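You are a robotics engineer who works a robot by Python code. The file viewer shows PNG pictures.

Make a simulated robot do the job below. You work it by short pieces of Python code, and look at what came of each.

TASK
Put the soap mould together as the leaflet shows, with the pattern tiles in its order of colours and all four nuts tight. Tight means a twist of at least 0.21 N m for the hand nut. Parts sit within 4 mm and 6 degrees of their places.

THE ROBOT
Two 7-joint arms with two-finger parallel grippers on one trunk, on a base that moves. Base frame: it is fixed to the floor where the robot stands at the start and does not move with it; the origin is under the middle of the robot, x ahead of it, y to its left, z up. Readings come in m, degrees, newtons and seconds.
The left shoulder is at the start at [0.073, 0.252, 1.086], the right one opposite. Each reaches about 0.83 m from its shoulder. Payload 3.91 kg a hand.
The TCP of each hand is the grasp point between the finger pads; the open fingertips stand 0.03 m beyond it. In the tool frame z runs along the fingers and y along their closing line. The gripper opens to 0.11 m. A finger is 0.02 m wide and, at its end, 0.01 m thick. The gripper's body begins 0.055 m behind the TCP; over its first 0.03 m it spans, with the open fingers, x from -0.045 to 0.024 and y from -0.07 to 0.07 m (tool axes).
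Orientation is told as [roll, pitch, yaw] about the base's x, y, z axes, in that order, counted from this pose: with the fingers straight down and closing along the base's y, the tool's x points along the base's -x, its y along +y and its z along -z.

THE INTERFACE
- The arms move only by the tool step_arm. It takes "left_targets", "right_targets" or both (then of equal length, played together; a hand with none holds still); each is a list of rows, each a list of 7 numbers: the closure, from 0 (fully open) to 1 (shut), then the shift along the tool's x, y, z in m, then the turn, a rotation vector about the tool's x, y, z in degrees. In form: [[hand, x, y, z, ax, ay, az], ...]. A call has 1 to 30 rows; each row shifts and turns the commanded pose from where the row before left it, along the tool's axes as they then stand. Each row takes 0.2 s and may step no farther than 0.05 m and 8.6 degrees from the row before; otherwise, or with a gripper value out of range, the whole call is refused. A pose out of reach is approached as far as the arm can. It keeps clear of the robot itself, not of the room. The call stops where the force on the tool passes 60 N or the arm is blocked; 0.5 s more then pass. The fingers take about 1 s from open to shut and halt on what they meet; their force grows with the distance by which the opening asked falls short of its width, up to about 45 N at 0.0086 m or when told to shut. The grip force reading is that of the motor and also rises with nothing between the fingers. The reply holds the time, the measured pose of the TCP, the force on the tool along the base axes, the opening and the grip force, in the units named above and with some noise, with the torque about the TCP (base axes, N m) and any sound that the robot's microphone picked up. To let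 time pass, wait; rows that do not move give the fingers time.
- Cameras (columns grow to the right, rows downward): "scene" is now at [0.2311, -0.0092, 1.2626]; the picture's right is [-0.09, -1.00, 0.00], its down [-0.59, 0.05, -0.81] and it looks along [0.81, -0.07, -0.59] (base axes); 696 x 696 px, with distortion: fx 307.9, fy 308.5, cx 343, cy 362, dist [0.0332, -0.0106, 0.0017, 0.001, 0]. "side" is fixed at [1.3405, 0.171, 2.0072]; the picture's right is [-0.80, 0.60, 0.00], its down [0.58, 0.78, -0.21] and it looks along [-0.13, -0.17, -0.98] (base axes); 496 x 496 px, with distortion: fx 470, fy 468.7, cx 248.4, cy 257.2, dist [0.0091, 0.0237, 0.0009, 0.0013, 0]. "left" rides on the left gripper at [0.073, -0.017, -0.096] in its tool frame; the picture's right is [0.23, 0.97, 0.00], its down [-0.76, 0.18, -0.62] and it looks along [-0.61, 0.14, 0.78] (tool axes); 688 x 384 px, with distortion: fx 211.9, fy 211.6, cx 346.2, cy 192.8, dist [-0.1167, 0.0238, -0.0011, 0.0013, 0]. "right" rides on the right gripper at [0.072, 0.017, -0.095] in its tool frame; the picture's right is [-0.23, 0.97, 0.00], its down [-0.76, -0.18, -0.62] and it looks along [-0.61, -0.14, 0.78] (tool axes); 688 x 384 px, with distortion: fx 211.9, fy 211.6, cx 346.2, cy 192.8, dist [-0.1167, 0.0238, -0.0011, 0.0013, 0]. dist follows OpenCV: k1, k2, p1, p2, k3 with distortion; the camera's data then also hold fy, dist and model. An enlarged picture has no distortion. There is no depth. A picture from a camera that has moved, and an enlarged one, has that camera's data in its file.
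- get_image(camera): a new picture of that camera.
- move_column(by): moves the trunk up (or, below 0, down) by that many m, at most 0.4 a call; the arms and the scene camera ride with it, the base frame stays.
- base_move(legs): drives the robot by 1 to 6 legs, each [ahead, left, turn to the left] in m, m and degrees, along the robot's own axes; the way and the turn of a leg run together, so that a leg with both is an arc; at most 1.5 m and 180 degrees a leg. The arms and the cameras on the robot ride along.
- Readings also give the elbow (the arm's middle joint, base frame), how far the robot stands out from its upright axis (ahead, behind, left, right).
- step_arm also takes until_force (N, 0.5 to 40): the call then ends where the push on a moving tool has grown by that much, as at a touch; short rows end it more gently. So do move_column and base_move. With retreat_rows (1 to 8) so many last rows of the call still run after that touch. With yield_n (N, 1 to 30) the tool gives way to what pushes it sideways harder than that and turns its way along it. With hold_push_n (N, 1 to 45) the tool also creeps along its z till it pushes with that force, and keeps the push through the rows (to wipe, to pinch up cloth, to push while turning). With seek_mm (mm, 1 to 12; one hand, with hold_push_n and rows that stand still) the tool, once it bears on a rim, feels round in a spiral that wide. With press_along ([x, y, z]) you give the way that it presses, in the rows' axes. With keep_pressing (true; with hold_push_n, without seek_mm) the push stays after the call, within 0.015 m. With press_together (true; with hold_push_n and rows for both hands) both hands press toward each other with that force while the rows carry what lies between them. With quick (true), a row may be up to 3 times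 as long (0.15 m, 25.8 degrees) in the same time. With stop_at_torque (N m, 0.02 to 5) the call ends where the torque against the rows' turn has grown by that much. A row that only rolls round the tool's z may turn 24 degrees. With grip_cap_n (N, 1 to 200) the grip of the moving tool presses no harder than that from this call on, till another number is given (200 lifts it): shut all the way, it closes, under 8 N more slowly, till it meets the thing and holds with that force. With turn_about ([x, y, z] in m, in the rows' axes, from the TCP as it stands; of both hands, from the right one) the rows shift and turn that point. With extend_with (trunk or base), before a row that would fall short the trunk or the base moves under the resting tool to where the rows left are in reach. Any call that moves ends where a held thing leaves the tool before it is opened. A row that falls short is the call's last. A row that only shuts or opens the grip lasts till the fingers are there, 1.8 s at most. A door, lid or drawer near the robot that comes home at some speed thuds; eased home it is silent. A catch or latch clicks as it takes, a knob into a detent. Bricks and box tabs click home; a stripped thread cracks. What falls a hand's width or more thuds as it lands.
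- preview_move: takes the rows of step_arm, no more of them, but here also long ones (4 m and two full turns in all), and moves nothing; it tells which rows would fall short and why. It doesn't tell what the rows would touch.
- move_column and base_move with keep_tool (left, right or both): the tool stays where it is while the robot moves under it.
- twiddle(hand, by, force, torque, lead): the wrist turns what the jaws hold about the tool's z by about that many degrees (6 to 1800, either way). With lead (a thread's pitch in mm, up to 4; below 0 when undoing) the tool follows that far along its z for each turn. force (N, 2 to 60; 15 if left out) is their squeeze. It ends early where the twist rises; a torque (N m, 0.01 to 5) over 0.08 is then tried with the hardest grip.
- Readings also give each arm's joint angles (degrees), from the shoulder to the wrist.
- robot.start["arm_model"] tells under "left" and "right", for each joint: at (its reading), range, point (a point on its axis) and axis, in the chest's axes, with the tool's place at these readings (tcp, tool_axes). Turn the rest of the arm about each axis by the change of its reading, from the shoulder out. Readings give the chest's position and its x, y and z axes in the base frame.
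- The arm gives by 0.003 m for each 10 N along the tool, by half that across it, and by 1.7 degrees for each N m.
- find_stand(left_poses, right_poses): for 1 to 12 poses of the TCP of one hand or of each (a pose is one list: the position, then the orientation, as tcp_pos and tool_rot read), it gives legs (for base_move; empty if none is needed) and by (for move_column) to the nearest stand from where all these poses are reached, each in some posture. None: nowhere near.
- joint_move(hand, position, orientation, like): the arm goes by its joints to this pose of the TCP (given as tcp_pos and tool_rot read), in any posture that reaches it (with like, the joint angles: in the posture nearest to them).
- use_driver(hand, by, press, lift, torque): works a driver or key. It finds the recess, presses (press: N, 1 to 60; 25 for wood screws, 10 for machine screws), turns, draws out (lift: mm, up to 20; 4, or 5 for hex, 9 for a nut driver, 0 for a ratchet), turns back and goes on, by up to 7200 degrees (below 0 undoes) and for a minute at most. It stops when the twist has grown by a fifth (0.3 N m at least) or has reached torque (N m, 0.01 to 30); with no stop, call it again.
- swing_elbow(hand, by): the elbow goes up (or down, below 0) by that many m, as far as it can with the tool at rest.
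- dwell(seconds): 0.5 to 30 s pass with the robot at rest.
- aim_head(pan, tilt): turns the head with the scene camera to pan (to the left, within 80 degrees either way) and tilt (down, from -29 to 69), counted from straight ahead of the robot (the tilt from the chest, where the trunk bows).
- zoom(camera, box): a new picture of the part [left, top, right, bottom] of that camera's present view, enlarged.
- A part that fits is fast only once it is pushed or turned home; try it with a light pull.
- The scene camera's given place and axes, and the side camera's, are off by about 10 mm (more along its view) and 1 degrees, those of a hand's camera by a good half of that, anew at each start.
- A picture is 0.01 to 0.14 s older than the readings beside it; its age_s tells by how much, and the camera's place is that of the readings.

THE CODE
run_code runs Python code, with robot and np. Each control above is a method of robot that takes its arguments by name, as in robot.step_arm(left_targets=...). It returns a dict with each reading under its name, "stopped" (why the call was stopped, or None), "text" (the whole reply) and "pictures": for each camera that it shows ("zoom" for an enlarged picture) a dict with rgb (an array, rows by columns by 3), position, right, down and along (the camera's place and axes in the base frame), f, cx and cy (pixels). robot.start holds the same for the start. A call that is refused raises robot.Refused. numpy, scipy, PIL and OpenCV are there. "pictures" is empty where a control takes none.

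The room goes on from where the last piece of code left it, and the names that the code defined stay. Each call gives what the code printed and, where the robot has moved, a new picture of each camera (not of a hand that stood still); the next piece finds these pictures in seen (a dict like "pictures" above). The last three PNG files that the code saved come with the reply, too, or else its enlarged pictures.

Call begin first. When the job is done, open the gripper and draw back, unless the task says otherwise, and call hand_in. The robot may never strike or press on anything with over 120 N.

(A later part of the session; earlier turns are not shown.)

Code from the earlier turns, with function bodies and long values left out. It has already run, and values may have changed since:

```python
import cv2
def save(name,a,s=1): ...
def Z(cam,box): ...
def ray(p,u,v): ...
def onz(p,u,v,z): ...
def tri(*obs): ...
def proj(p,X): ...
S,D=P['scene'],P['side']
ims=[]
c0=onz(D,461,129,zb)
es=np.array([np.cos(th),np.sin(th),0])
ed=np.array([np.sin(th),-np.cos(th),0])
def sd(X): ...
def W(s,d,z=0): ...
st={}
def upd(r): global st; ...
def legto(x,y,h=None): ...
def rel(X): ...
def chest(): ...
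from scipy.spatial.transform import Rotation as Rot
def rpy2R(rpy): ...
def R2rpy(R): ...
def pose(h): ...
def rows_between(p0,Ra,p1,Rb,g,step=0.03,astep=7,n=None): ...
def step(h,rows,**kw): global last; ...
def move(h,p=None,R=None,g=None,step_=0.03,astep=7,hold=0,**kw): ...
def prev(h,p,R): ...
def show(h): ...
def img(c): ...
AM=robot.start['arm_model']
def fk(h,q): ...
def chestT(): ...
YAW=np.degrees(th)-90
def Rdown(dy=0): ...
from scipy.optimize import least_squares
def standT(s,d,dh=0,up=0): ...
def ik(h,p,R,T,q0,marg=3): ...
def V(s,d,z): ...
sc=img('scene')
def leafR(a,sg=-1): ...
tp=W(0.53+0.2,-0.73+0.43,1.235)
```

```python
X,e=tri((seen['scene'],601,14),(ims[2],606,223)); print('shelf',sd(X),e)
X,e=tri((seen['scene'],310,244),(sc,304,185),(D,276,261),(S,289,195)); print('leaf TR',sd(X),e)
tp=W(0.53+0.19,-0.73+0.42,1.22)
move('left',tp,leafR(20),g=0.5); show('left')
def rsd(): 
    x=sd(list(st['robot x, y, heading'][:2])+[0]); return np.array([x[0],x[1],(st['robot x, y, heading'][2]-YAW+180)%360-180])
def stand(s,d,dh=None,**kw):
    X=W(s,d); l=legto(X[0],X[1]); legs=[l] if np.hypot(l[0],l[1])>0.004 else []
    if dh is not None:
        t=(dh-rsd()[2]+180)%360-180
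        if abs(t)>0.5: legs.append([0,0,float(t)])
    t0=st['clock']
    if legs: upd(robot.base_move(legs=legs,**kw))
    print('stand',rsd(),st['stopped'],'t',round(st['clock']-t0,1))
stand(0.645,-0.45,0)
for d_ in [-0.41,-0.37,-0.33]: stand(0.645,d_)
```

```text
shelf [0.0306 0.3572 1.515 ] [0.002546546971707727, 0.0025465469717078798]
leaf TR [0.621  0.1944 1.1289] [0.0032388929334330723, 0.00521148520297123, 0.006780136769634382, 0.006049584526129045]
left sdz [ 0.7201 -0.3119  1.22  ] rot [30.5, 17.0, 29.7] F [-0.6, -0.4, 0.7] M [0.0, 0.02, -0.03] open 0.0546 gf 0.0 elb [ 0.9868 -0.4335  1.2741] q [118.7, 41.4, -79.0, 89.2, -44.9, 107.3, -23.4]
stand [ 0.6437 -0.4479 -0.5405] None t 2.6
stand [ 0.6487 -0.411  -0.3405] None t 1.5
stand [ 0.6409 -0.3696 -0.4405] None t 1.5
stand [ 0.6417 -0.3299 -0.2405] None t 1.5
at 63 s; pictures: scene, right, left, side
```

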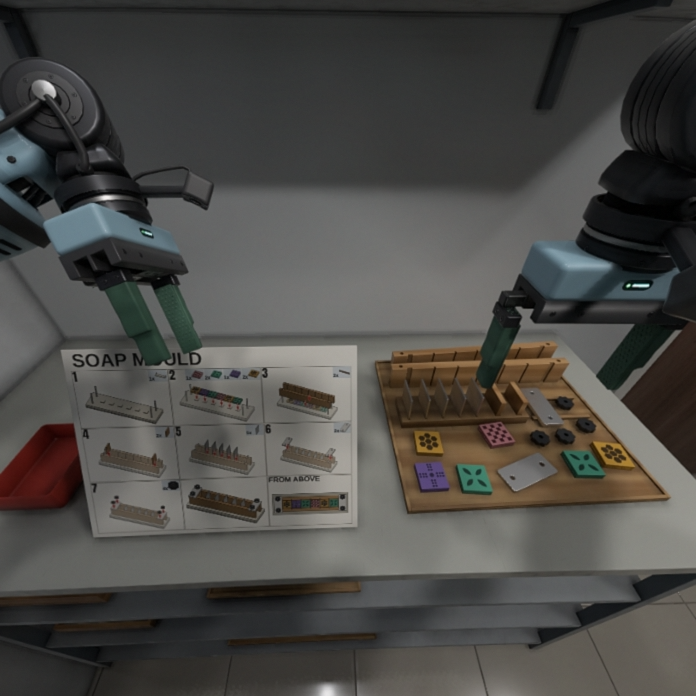

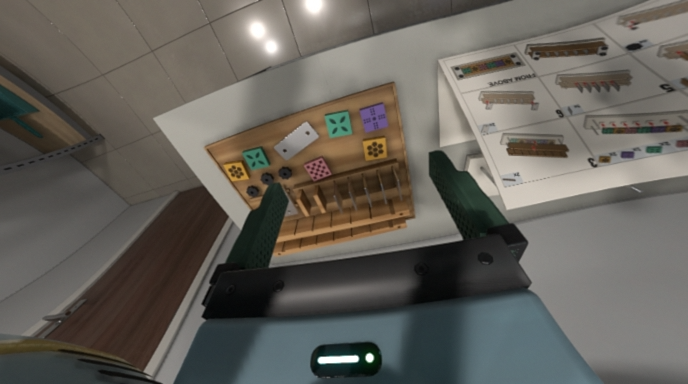

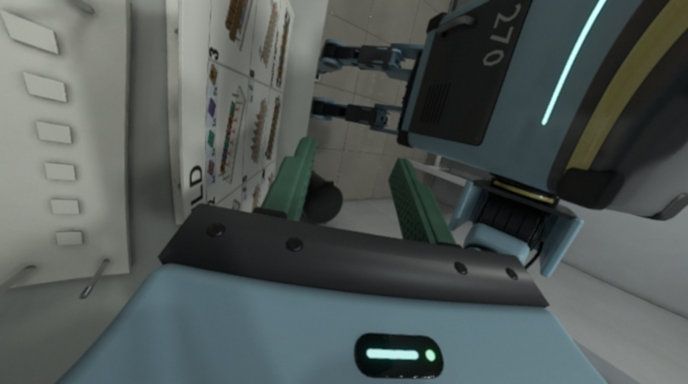

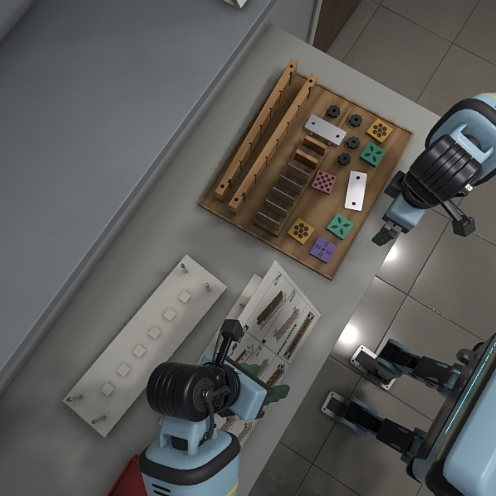

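```python
for d_ in [-0.305,-0.28,-0.255]:
    stand(0.643,d_)
    if st['stopped']: break
show('left')
print(st['text'])
```

```text
stand [ 0.6472 -0.3006 -0.6405] None t 1.4
stand [ 0.6455 -0.2983 -0.5405] stopped in leg 1: the robot was blocked (the scanner: something stands in the base's way); the commanded pose is now the measured one t 2.4
left sdz [0.8261 0.1228 1.2198] rot [30.7, 17.4, 28.9] F [-0.1, -0.4, -0.3] M [0.0, 0.03, 0.01] open 0.0546 gf 0.2 elb [1.0934 0.0022 1.2769] q [118.5, 41.5, -78.9, 89.1, -44.7, 107.3, -23.6]
clock: 66.5
left_tcp_pos: [1.3503, 0.1866, 1.2198]
left_tool_rot: [30.7, 17.4, 28.9]
left_contact_force: [-0.1, -0.4, -0.3]
left_moment: [0.0, 0.03, 0.01]
left_opening: 0.0546
left_grasp_force: 0.2
left_joint angles: [118.5, 41.5, -78.9, 89.1, -44.7, 107.3, -23.6]
left_elbow: [1.5619, 0.3896, 1.2769]
right_tcp_pos: [0.9753, 0.0959, 1.2151]
right_tool_rot: [0.0, -0.2, -70.9]
right_contact_force: [-0.4, 0.2, 0.0]
right_moment: [0.0, -0.02, 0.01]
right_opening: 0.1101
right_grasp_force: 0.1
right_joint angles: [115.3, 43.2, -64.3, 114.5, -70.5, 115.2, -103.0]
right_elbow: [0.6985, 0.0953, 1.2655]
trunk travel left (down, up): [-0.47, 0.044]
robot x, y, heading: [1.0393, 0.523, -71.0]
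stands out: [0.571, 0.28, 0.524, 0.534]
chest position: [1.0451, 0.5081, 1.2212]
chest axes: [[0.3123, -0.9029, -0.2955], [0.9451, 0.3269, 0.0], [0.0966, -0.2793, 0.9553]]
head pan, tilt: [-0.1, 40.1]
stops so far: 1
stopped in leg 1: the robot was blocked (the scanner: something stands in the base's way); the commanded pose is now the measured one
at 67 s; pictures: scene, right, left, side
```

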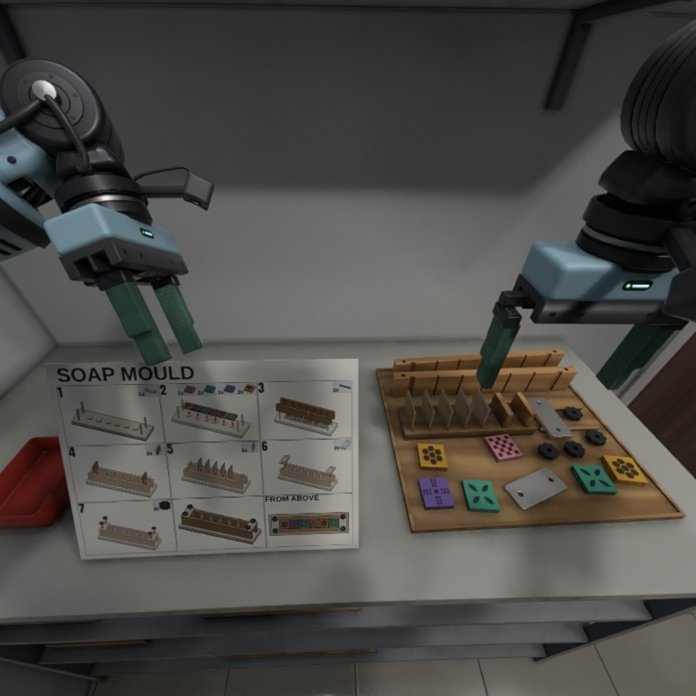

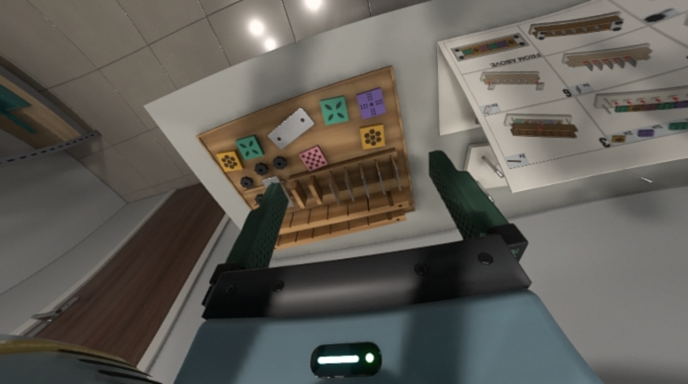

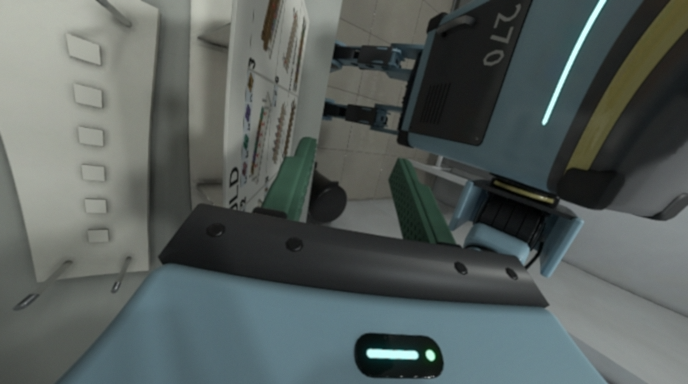

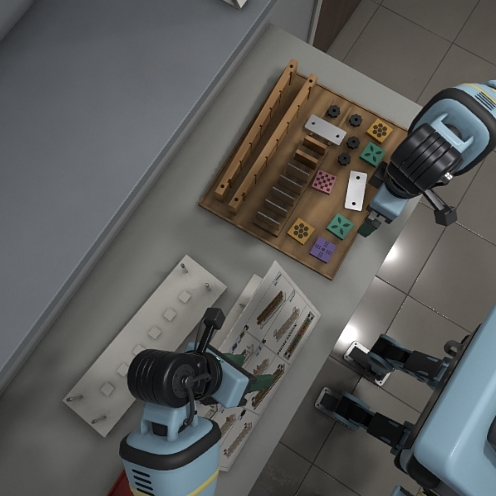

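```python
X,e=tri((seen['scene'],358,359),(seen['right'],511,193),(sc,304,185),(D,276,261)); print('TR',sd(X),e); TR=X
X,e=tri((seen['scene'],47,360),(S,252,178),(D,151,457)); print('TL',sd(X),e); TL=X
X,e=tri((seen['scene'],358,548),(seen['right'],438,42),(D,320,315)); print('BR',sd(X),e); BR=X
X,e=tri((seen['scene'],81,558),(sc,108,337),(D,229,471)); print('BL',sd(X),e); BL=X
ax=(TL-TR+BL-BR); ax[2]=0; ax/=np.linalg.norm(ax); dn=(BR+BL-TR-TL); dn-=ax*(dn@ax); dn/=np.linalg.norm(dn); print(sd(ax+c0)[:2],np.degrees(np.arccos(-dn[2])))
a=np.radians(20); zt=np.cos(a)*dn-np.sin(a)*ax; yt=np.cross(ax,dn); yt*=np.sign(-yt@ed)
RL=np.stack([np.cross(yt,zt),yt,zt],1); LM=(TR+TL)/2; print(sd(LM),R2rpy(RL))
print(prev('left',LM-0.055*dn,RL))
move('left',W(sd(LM)[0],0.2,1.215),RL); move('left',LM-0.055*dn,RL,hold=2); show('left')
```

```text
TR [0.6199 0.1969 1.1238] [0.0029543150987424733, 0.005552682482426447, 0.004060217752169843, 0.007385033029225658]
TL [1.0369 0.1842 1.1351] [0.006550692522436424, 0.003748219852853721, 0.004077639963558892]
BR [0.6215 0.0532 0.8546] [0.00328134627168134, 0.006118606950587392, 0.005056571755176319]
BL [1.0371 0.0378 0.8681] [0.0031529095232032704, 0.001360030975715963, 0.0018867414452315959]
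[ 0.9994 -0.0338] 28.396575682153667
[0.8284 0.1906 1.1294] [29.9125 17.5097 31.2974]
every row is in reach
left sdz [0.8296 0.2161 1.1767] rot [29.8, 17.2, 31.2] F [0.6, 0.8, 1.0] M [0.0, -0.01, 0.02] open 0.0546 gf 0.0 elb [1.0428 0.0377 1.2669] q [116.5, 31.2, -84.9, 64.6, -52.2, 109.4, -38.6]
at 69 s; pictures: scene, left, side
```

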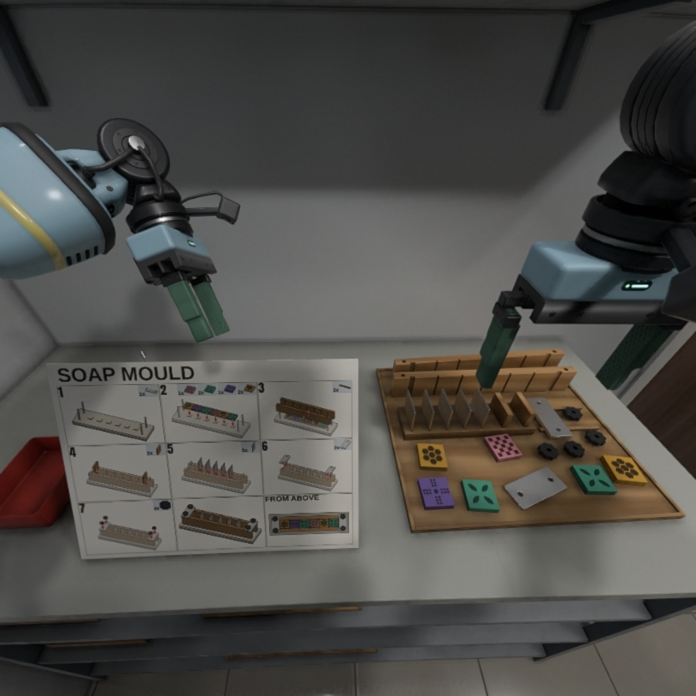

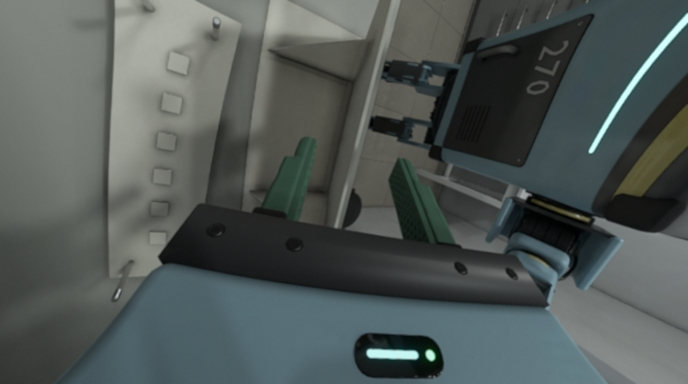

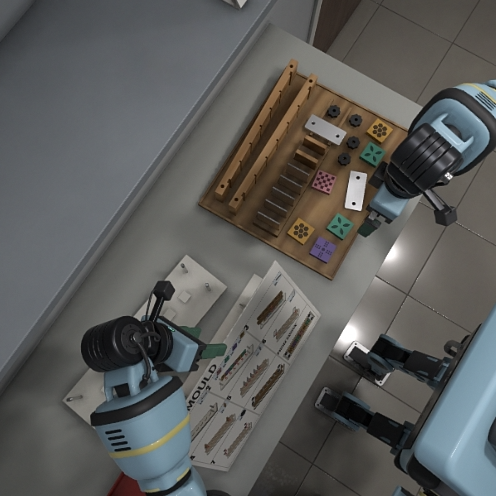

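```python
move('left',LM+0.008*dn,RL,step_=0.01,until_force=4); show('left')
p=img('left'); pp,RR=pose('left')
im=cv2.resize(p['rgb'],None,fx=2,fy=2,interpolation=cv2.INTER_CUBIC)
for t in np.linspace(-0.2,0.05,26):
    for w in (0,):
        u=proj(p,pp-0.008*dn+t*ax)[0]*2+0.5; cv2.circle(im,(int(u[0]),int(u[1])),2,(255,0,0),-1)
save('a.png',im)
```

```text
left sdz [0.8269 0.1867 1.1239] rot [29.9, 17.8, 31.3] F [-0.2, -0.9, 0.0] M [0.01, 0.01, 0.0] open 0.0546 gf 0.0 elb [1.0755 0.0205 1.2432] q [112.6, 37.8, -87.0, 78.5, -52.6, 100.6, -36.1]
at 72 s; pictures: scene, left, side, a.png
```

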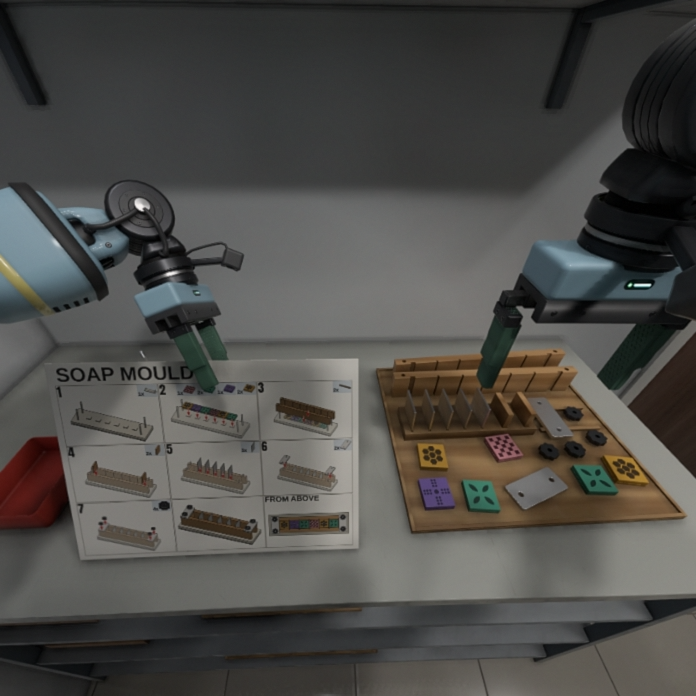

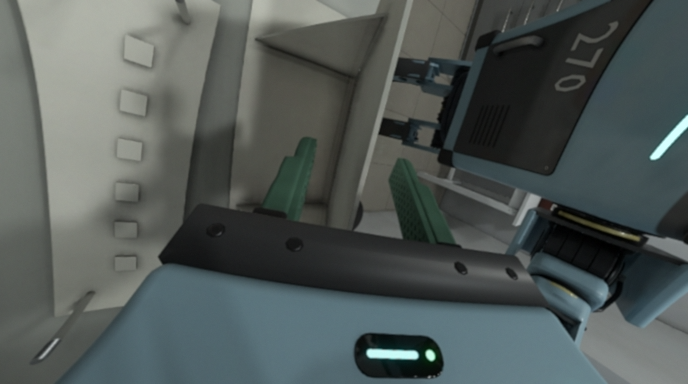

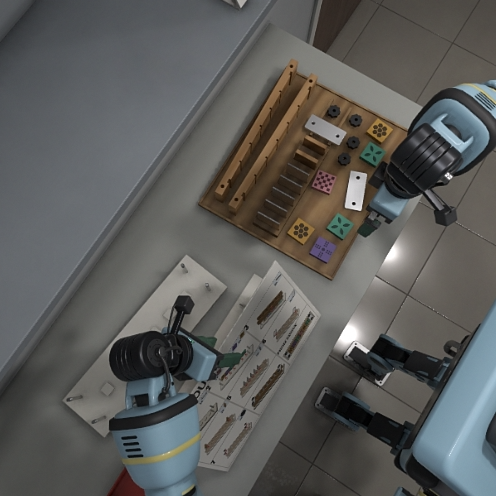

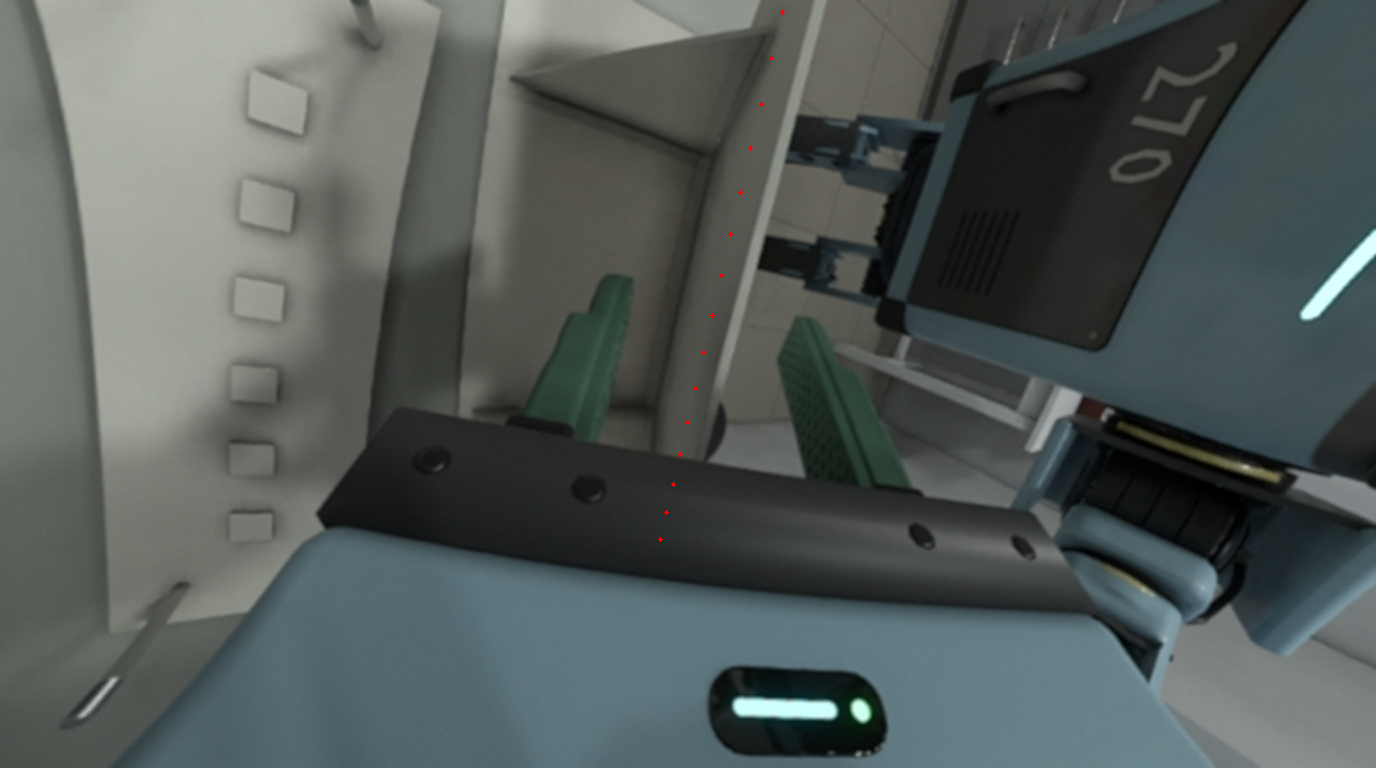

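```python
print(proj(p,np.array([pp+RR@np.array([0.01,sg*0.0273,0.03]) for sg in(-1,1)]))*2)
step('left',[[0.5,0,0.006,0.004,0,0,0],[0.8,0,0,0,0,0,0],[0.8,0,0,0,0,0,0]]); show('left')
for g in [0.86,0.9,0.93]:
    step('left',[[g,0,0,0,0,0,0]]*2); show('left')
p=Z('left',[270,100,450,280])
```

```text
[[616.891  282.0465]
 [778.7554 316.2821]]
left sdz [0.825  0.1806 1.1235] rot [29.9, 17.8, 31.3] F [0.0, 0.0, 0.3] M [0.01, 0.0, 0.0] open 0.0216 gf 0.0 elb [1.0775 0.0164 1.2391] q [112.5, 38.6, -86.8, 80.7, -52.5, 100.0, -34.9]
left sdz [0.825  0.1805 1.1235] rot [29.9, 17.8, 31.3] F [0.9, 0.2, 0.4] M [-0.03, 0.02, -0.01] open 0.0155 gf 0.1 elb [1.0775 0.0164 1.2391] q [112.5, 38.6, -86.8, 80.7, -52.5, 100.0, -34.9]
left sdz [0.8251 0.1805 1.1236] rot [29.9, 17.8, 31.3] F [0.6, -0.2, -0.1] M [-0.01, 0.01, -0.02] open 0.0105 gf 0.1 elb [1.0775 0.0164 1.2391] q [112.5, 38.6, -86.8, 80.7, -52.5, 100.0, -34.9]
left sdz [0.825  0.181  1.1234] rot [29.9, 17.8, 31.3] F [-0.1, -0.8, -0.8] M [-0.01, 0.01, -0.04] open 0.0071 gf 0.2 elb [1.0775 0.0164 1.2391] q [112.5, 38.6, -86.8, 80.7, -52.5, 100.0, -35.0]
at 75 s; pictures: scene, left, side, 086_zoom.png
```

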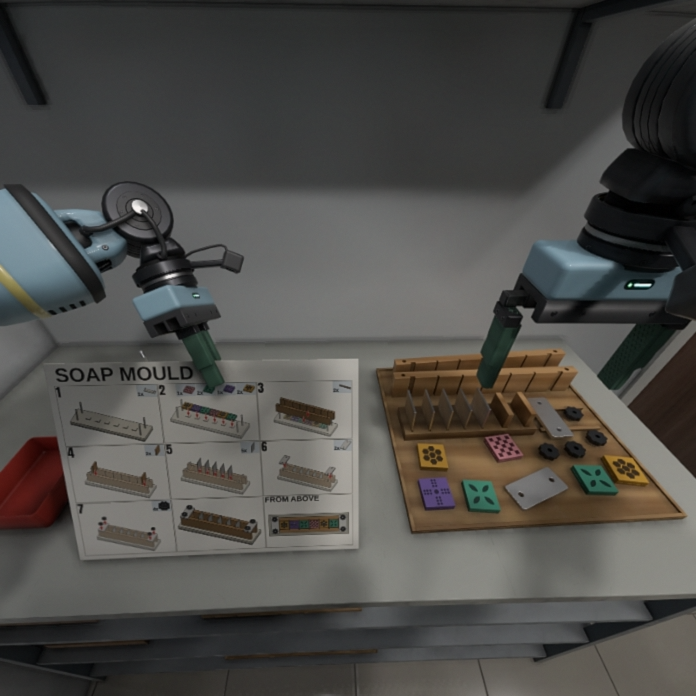

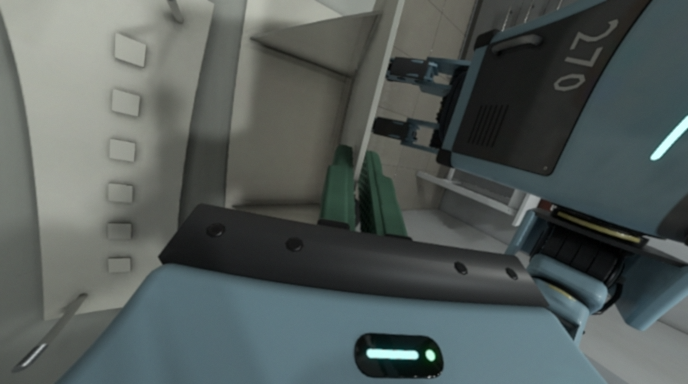

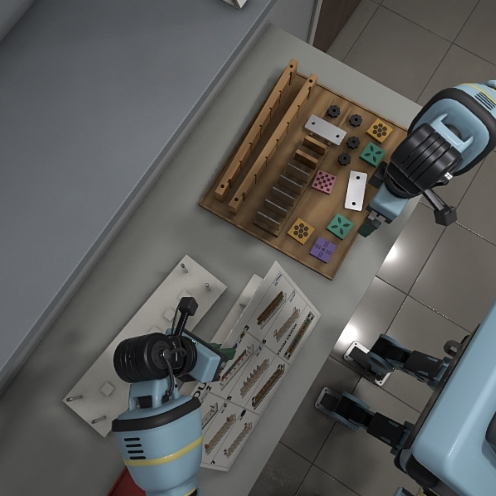

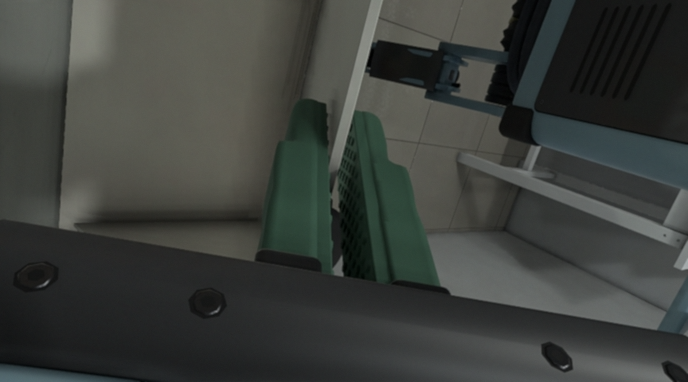

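```python
step('left',[[1,0,0,0,0,0,0]]*4); show('left')
leaf_home=pose('left'); leaf_stand=rsd()
move('left',leaf_home[0]+[0,0,0.012],step_=0.002,until_force=8); show('left')
upd(robot.dwell(seconds=0.6)); print(st.get('left_mean force')); show('left')
```

```text
left sdz [0.8252 0.1808 1.1235] rot [30.7, 17.8, 31.3] F [0.2, 0.0, 0.9] M [0.41, 0.25, -0.08] open 0.0028 gf 44.9 elb [1.0789 0.0214 1.2406] q [112.3, 38.3, -86.8, 80.0, -52.0, 100.6, -35.2]
left sdz [0.8246 0.1807 1.1352] rot [29.7, 17.8, 31.2] F [0.2, 0.3, -3.3] M [-0.15, -0.03, 0.03] open 0.0028 gf 44.8 elb [1.0773 0.019  1.243 ] q [113.5, 38.3, -86.2, 80.4, -52.0, 100.8, -34.3]
[0.03, 0.27, -2.75]
left sdz [0.8248 0.1804 1.1348] rot [29.7, 17.8, 31.2] F [0.5, 0.4, -2.3] M [-0.14, -0.05, 0.01] open 0.0028 gf 45.2 elb [1.0809 0.0184 1.2478] q [113.4, 38.4, -86.2, 80.5, -52.0, 100.8, -34.3]
at 78 s; pictures: scene, left, side
```

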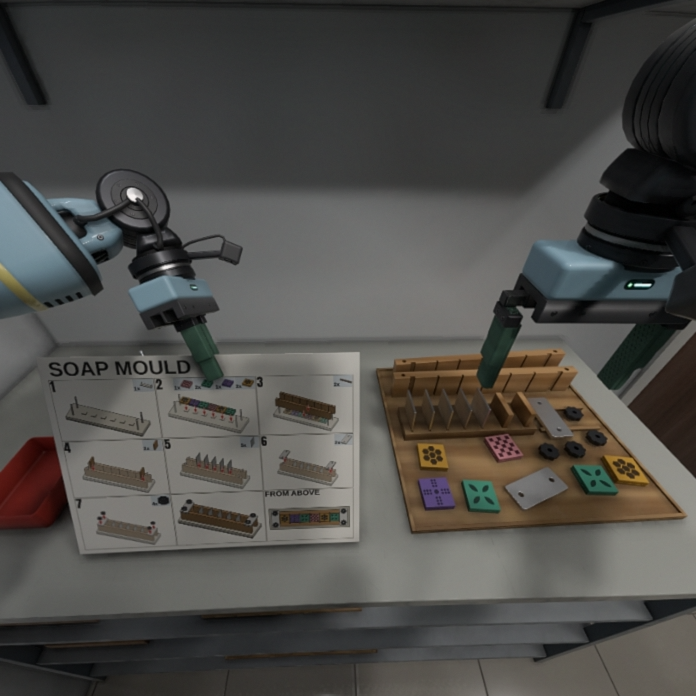

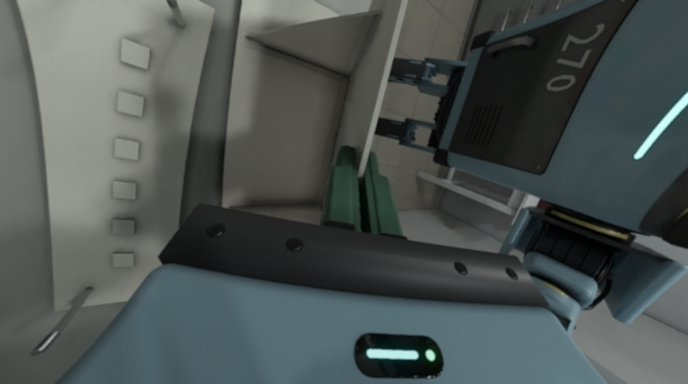

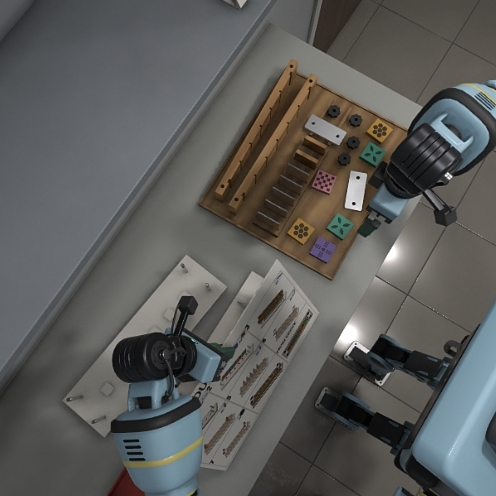

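```python
p0,Ra=pose('left')
move('left',leaf_home[0]+V(0,-0.03,0.09),leaf_home[1],step_=0.012); show('left')
stand(0.645,-0.69); show('left')
c,C=chestT()
for q in [[0,0,0,2,0,0,0],[20,10,0,120,0,0,0],[30,10,0,130,0,30,0],[30,10,0,130,0,-30,0],[30,10,0,130,90,30,0]]:
    p,R,pts,_=fk('right',q); print(q,rel(C@p+c),rel(C@pts[3]+c),rel(C@pts[5]+c),R2rpy(C@R)-[0,0,YAW], rel(C@R[:,2]+np.r_[st['robot x, y, heading'][:2],0]))
```

```text
left sdz [0.8253 0.1497 1.214 ] rot [30.7, 17.6, 31.7] F [-0.4, 0.2, -2.5] M [-0.14, -0.04, 0.0] open 0.0028 gf 44.8 elb [1.0842 0.0069 1.2801] q [120.0, 39.5, -83.1, 83.0, -45.2, 106.0, -26.6]
stand [ 0.6464 -0.6811 -0.9405] None t 2.8
left sdz [ 0.8207 -0.2322  1.2147] rot [30.7, 17.6, 31.1] F [0.9, 1.0, -3.7] M [-0.16, -0.06, 0.01] open 0.0028 gf 44.9 elb [ 1.0804 -0.3719  1.2835] q [120.0, 39.4, -83.1, 83.0, -45.2, 106.0, -26.6]
[0, 0, 0, 2, 0, 0, 0] [-0.192  -0.2528  0.4153] [-0.0339 -0.2526  0.8877] [-0.1427 -0.2528  0.5988] [-0.0163 15.0443 -0.9274] [-0.2596 -0.0003 -0.9657]
[20, 10, 0, 120, 0, 0, 0] [ 0.5156 -0.2716  1.1308] [ 0.0818 -0.3103  0.8889] [ 0.356  -0.2881  1.0289] [-162.0743  -55.6827  163.6021] [0.8395 0.0872 0.5364]
[30, 10, 0, 130, 0, 30, 0] [ 0.3712 -0.2489  1.3124] [ 0.1377 -0.3103  0.9019] [ 0.3473 -0.28    1.1265] [-170.182    -6.7513  175.6552] [0.1258 0.1634 0.9785]
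[30, 10, 0, 130, 0, -30, 0] [ 0.5224 -0.2742  1.2001] [ 0.1377 -0.3103  0.9019] [ 0.3473 -0.28    1.1265] [-156.3929  -64.9855  155.2113] [0.9214 0.0306 0.3874]
[30, 10, 0, 130, 90, 30, 0] [ 0.4433 -0.355   1.2723] [ 0.1377 -0.3103  0.9019] [ 0.3474 -0.2799  1.1264] [142.4019  14.3375 248.7907] [ 0.5044 -0.3954  0.7676]
at 83 s; pictures: scene, right, left, side
```

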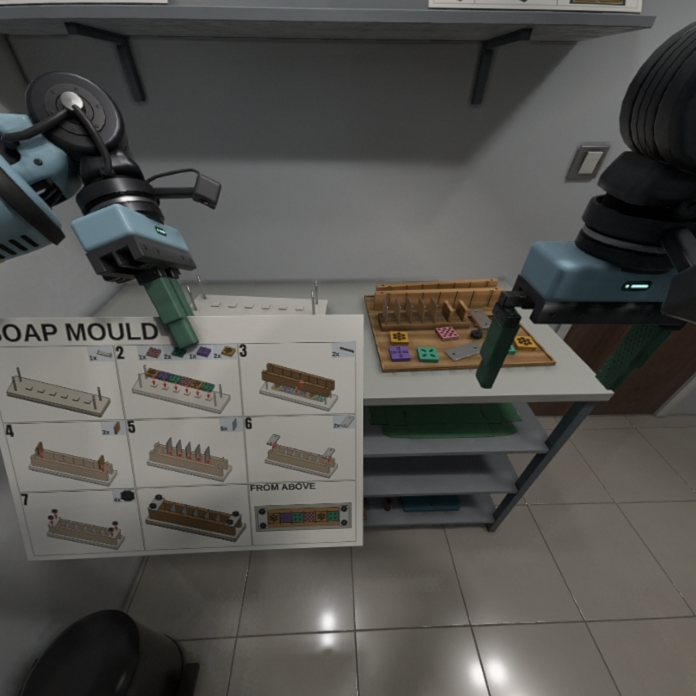

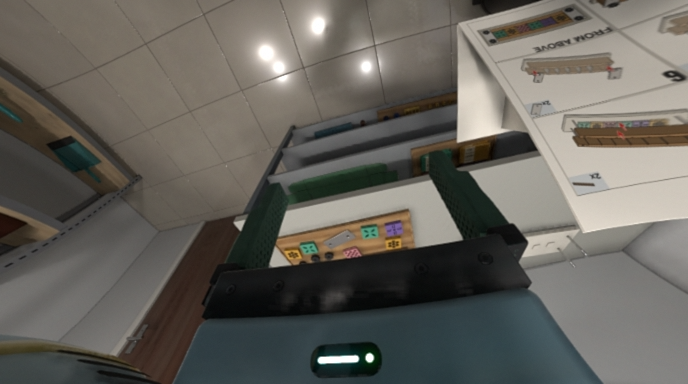

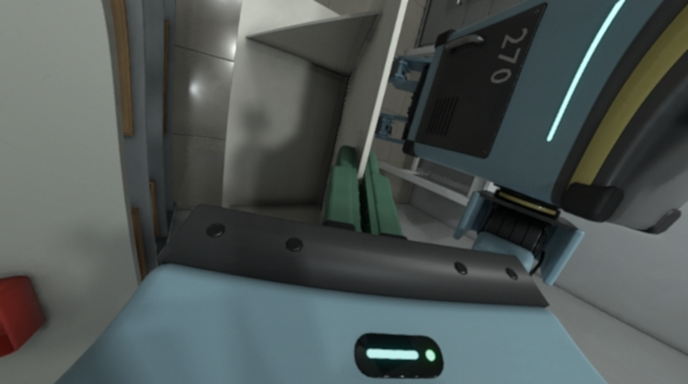

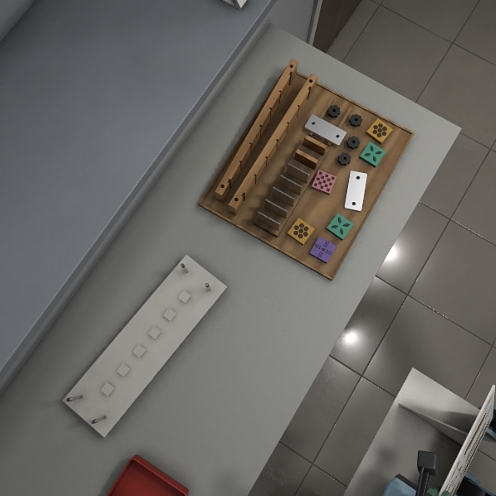

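```python
def REL(x,y,z):
    rx,ry,rh=st['robot x, y, heading']; a=np.radians(rh)
    return np.array([rx+x*np.cos(a)-y*np.sin(a),ry+x*np.sin(a)+y*np.cos(a),z])
def Rrel(r,p,y): return rpy2R([r,p,y+st['robot x, y, heading'][2]])
z=Z('scene',[0,320,250,570]); z=Z('scene',[130,320,380,570])
print(prev('right',REL(0.47,-0.3,1.15),Rrel(0,-75,0)))
move('right',REL(0.47,-0.3,1.15),Rrel(0,-75,0)); show('right')
upd(robot.swing_elbow(hand='right',by=-0.3)); show('right'); print(st['stands out'],st['stopped']); show('left')
```

```text
right hand would fall short: row 9 (row 9: joint 4 at its end (1 is at the shoulder); short by 0.006 m and 4.0 degrees; another posture of the arm reaches the last pose; with extend_with the robot looks for a place from which the rows are in reach)
right sdz [ 0.3577 -0.2311  1.162 ] rot [-0.4, -61.3, -71.1] F [-0.1, -0.1, 0.4] M [0.01, 0.05, 0.05] open 0.1101 gf 0.3 elb [ 0.0819 -0.5264  1.2127] q [103.2, 72.3, -76.4, 144.0, -141.6, 77.9, -104.9]
right sdz [ 0.3573 -0.2313  1.1621] rot [-0.2, -61.3, -71.1] F [-0.2, 0.5, -0.1] M [0.02, -0.03, 0.04] open 0.1101 gf 0.0 elb [ 0.2776 -0.4617  0.965 ] q [48.4, 19.9, -1.7, 143.9, -162.6, 111.0, -162.0]
[0.596, 0.28, 0.512, 0.429] None
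left sdz [ 0.8203 -0.2318  1.2145] rot [30.7, 17.6, 31.1] F [-0.7, 1.0, -2.7] M [-0.15, -0.07, 0.01] open 0.0028 gf 44.9 elb [ 1.0809 -0.3729  1.2809] q [120.0, 39.5, -83.1, 83.1, -45.2, 106.1, -26.6]
at 89 s; pictures: scene, right, side, 095_zoom.png, 096_zoom.png
```

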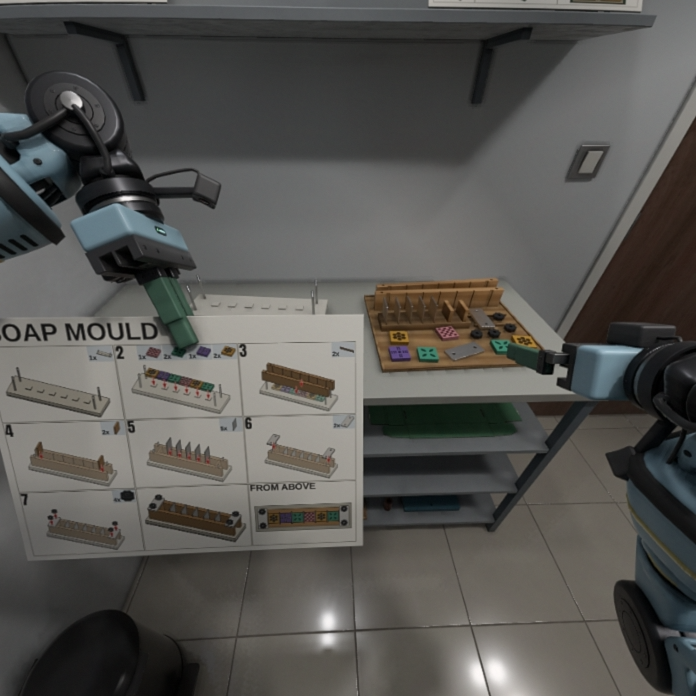

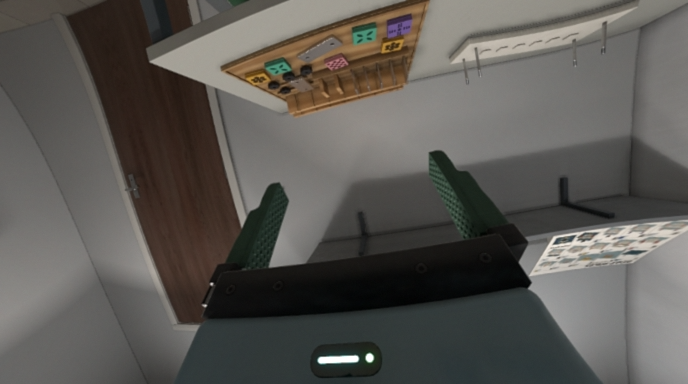

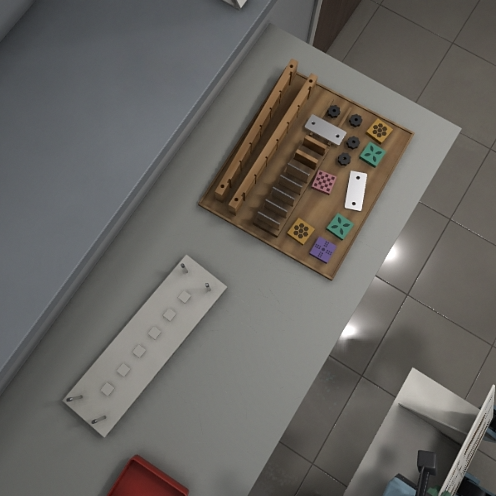

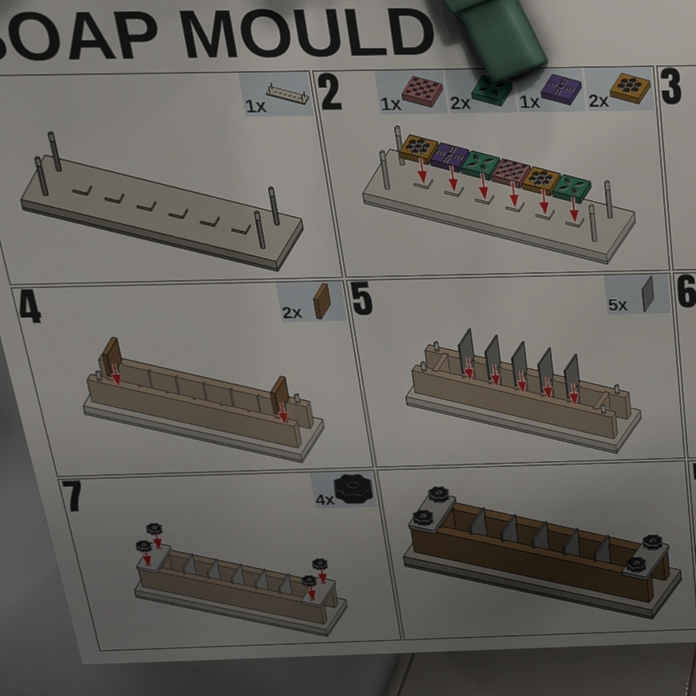

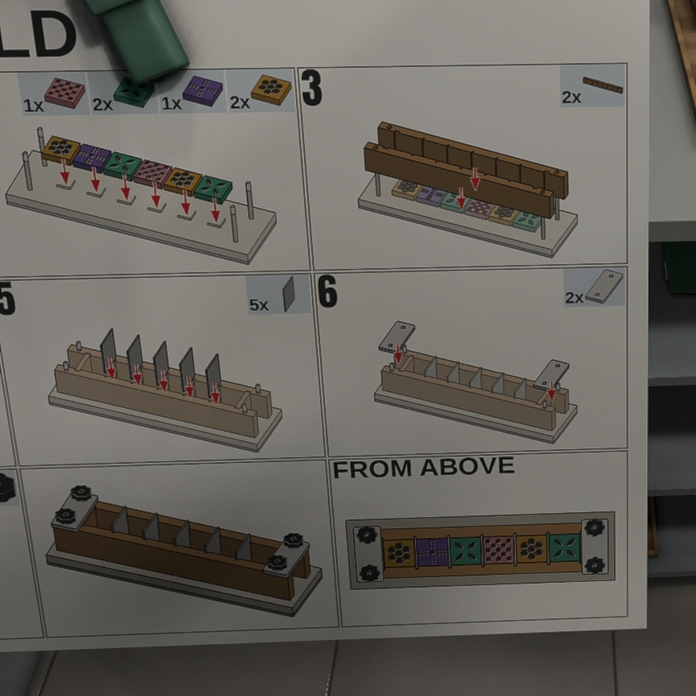

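```python
z=Z('scene',[245,465,365,570]); save('leaf_top.png',z['rgb'],1.5)
for dh in [-15,-25,-35]:
  for s_ in [0.9,0.93]:
    q,e=ik('left',W(0.835,0.185,1.21),RL,standT(s_,-0.305,dh,0.12),np.array(st['left_joint angles']),marg=1); print(dh,s_,q.round(),round(e,1))
upd(robot.base_move(legs=[[0,0,-90]])); print(rsd(),st['stopped'])
upd(robot.base_move(legs=[[0,0,-115]])); print(rsd(),st['stopped']); show('left')
```

```text
-15 0.9 [120.  24. -85.  71. -48.  94. -13.] 0.0
-15 0.93 [120.  19. -86.  67. -48.  93. -13.] 0.0
-25 0.9 [121.  40. -85.  85. -48.  91.  -6.] 0.0
-25 0.93 [120.  35. -86.  81. -48.  90.  -6.] 0.0
-35 0.9 [122.  55. -85.  96. -49.  90.  -0.] 0.0
-35 0.93 [121.  51. -85.  93. -49.  88.   0.] 0.0
[  0.6453  -0.6827 -89.4405] None
[  0.6498  -0.6792 153.2595] None
left sdz [ 0.6839 -1.1667  1.2147] rot [30.7, 17.7, -174.7] F [-0.4, 0.0, -3.0] M [0.16, -0.01, 0.01] open 0.0028 gf 45.3 elb [ 0.3874 -1.1518  1.2808] q [120.0, 39.5, -83.1, 83.0, -45.2, 106.1, -26.6]
at 98 s; pictures: scene, right, left, side, leaf_top.png
```

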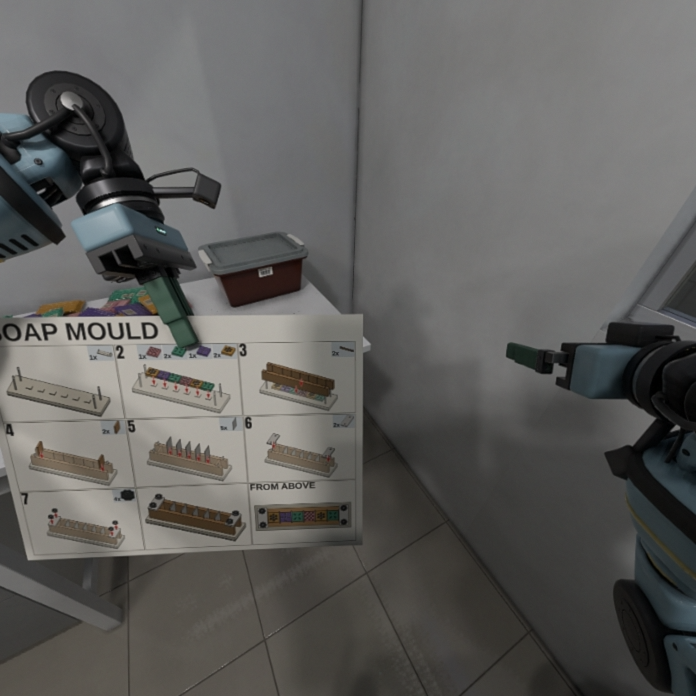

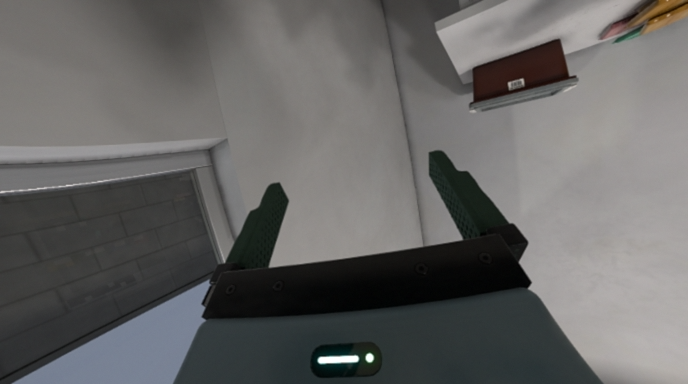

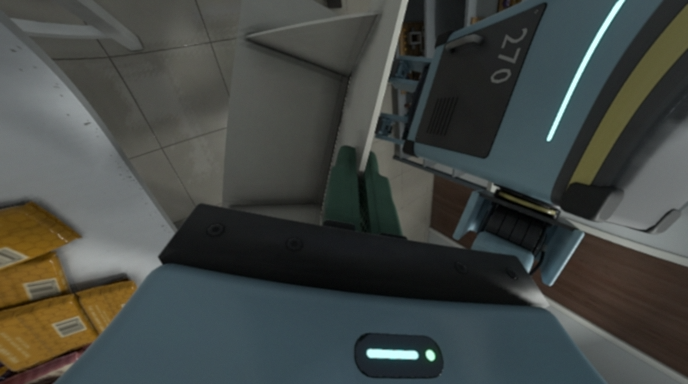

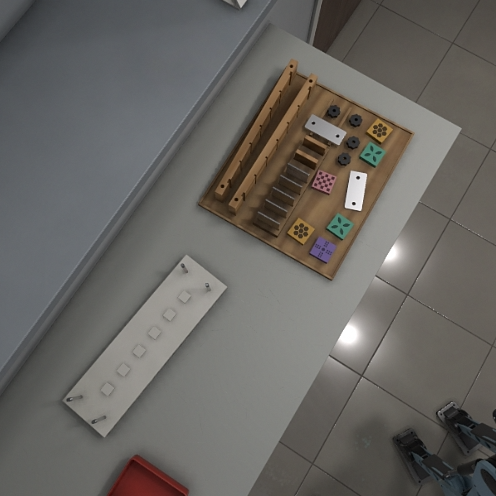

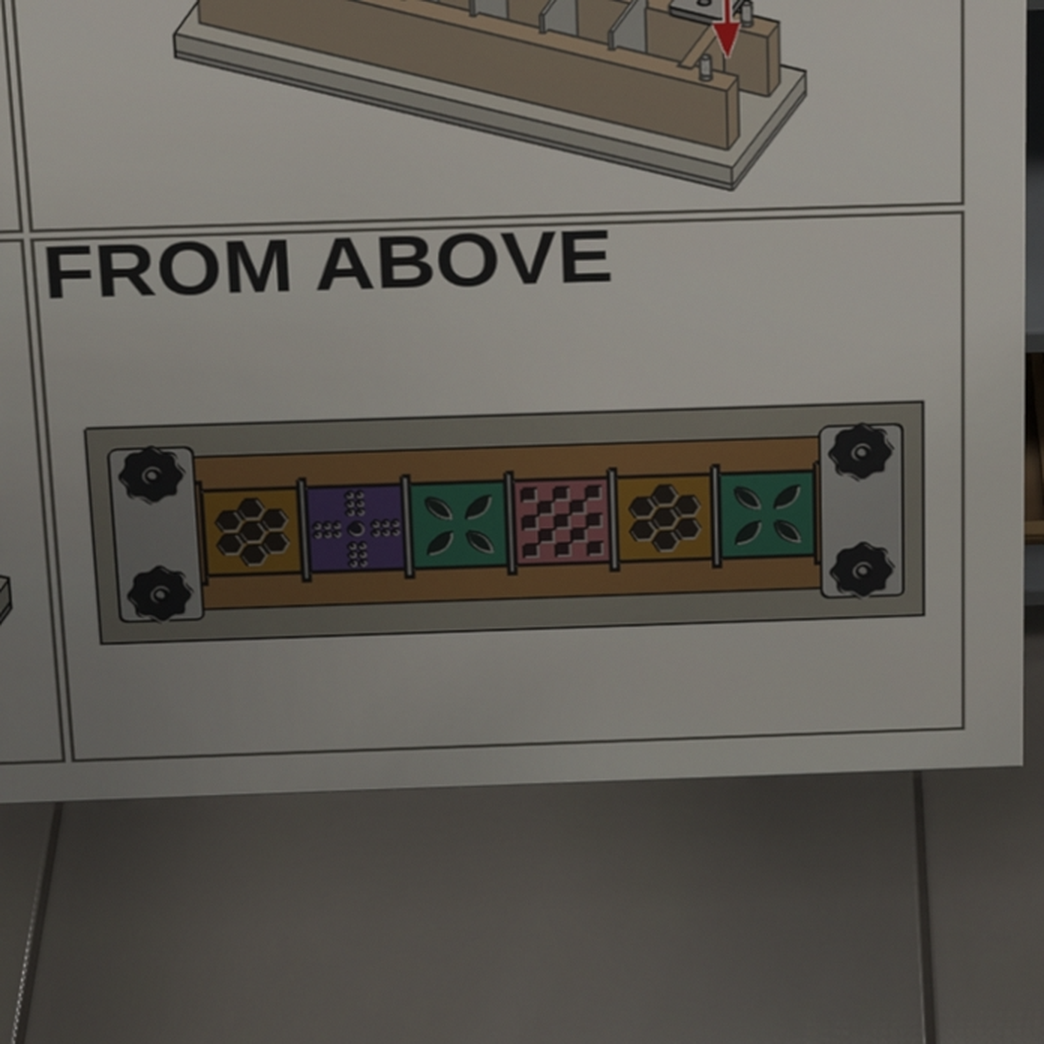

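```python
X,e=tri((seen['scene'],371,345),(seen['right'],434,23)); print('corner',sd(X),e)
for n,c,uv in [('soap','left',(80,237)),('soap','left',(137,283)),('soap','left',(32,202)),('edge','left',(60,70)),('edge','left',(165,215)),('box','scene',(233,306)),('box','scene',(301,290)),('soapR','right',(600,35))]: print(n,sd(onz(seen[c],*uv,0.91)))
RL2=Rot.from_euler('z',182,degrees=True).as_matrix()@leaf_home[1]
rs=rsd()
tp=W(rs[0]+0.1,rs[1]-0.46,1.225)
print(prev('left',tp,RL2))
move('left',tp,RL2,step_=0.015,astep=4); show('left')
```

```text
corner [ 1.0857 -1.3875  0.8959] [8.204729672317909e-05, 8.204729672313907e-05]
soap [ 0.605  -1.4633  0.91  ]
soap [ 0.4883 -1.4567  0.91  ]
soap [ 0.6696 -1.4649  0.91  ]
edge [ 0.8035 -1.3535  0.91  ]
edge [ 0.589  -1.3516  0.91  ]
box [ 0.7953 -1.7389  0.91  ]
box [ 1.0223 -1.7447  0.91  ]
soapR [ 0.6637 -1.8876  0.91  ]
every row is in reach
left sdz [ 0.7504 -1.1402  1.224 ] rot [30.6, 17.6, -147.1] F [0.1, 0.0, -2.3] M [0.14, 0.04, 0.02] open 0.0028 gf 45.3 elb [ 0.388  -1.1501  1.2917] q [122.8, 38.7, -84.1, 91.5, -48.0, 85.4, 3.1]
at 100 s; pictures: scene, left, side
```

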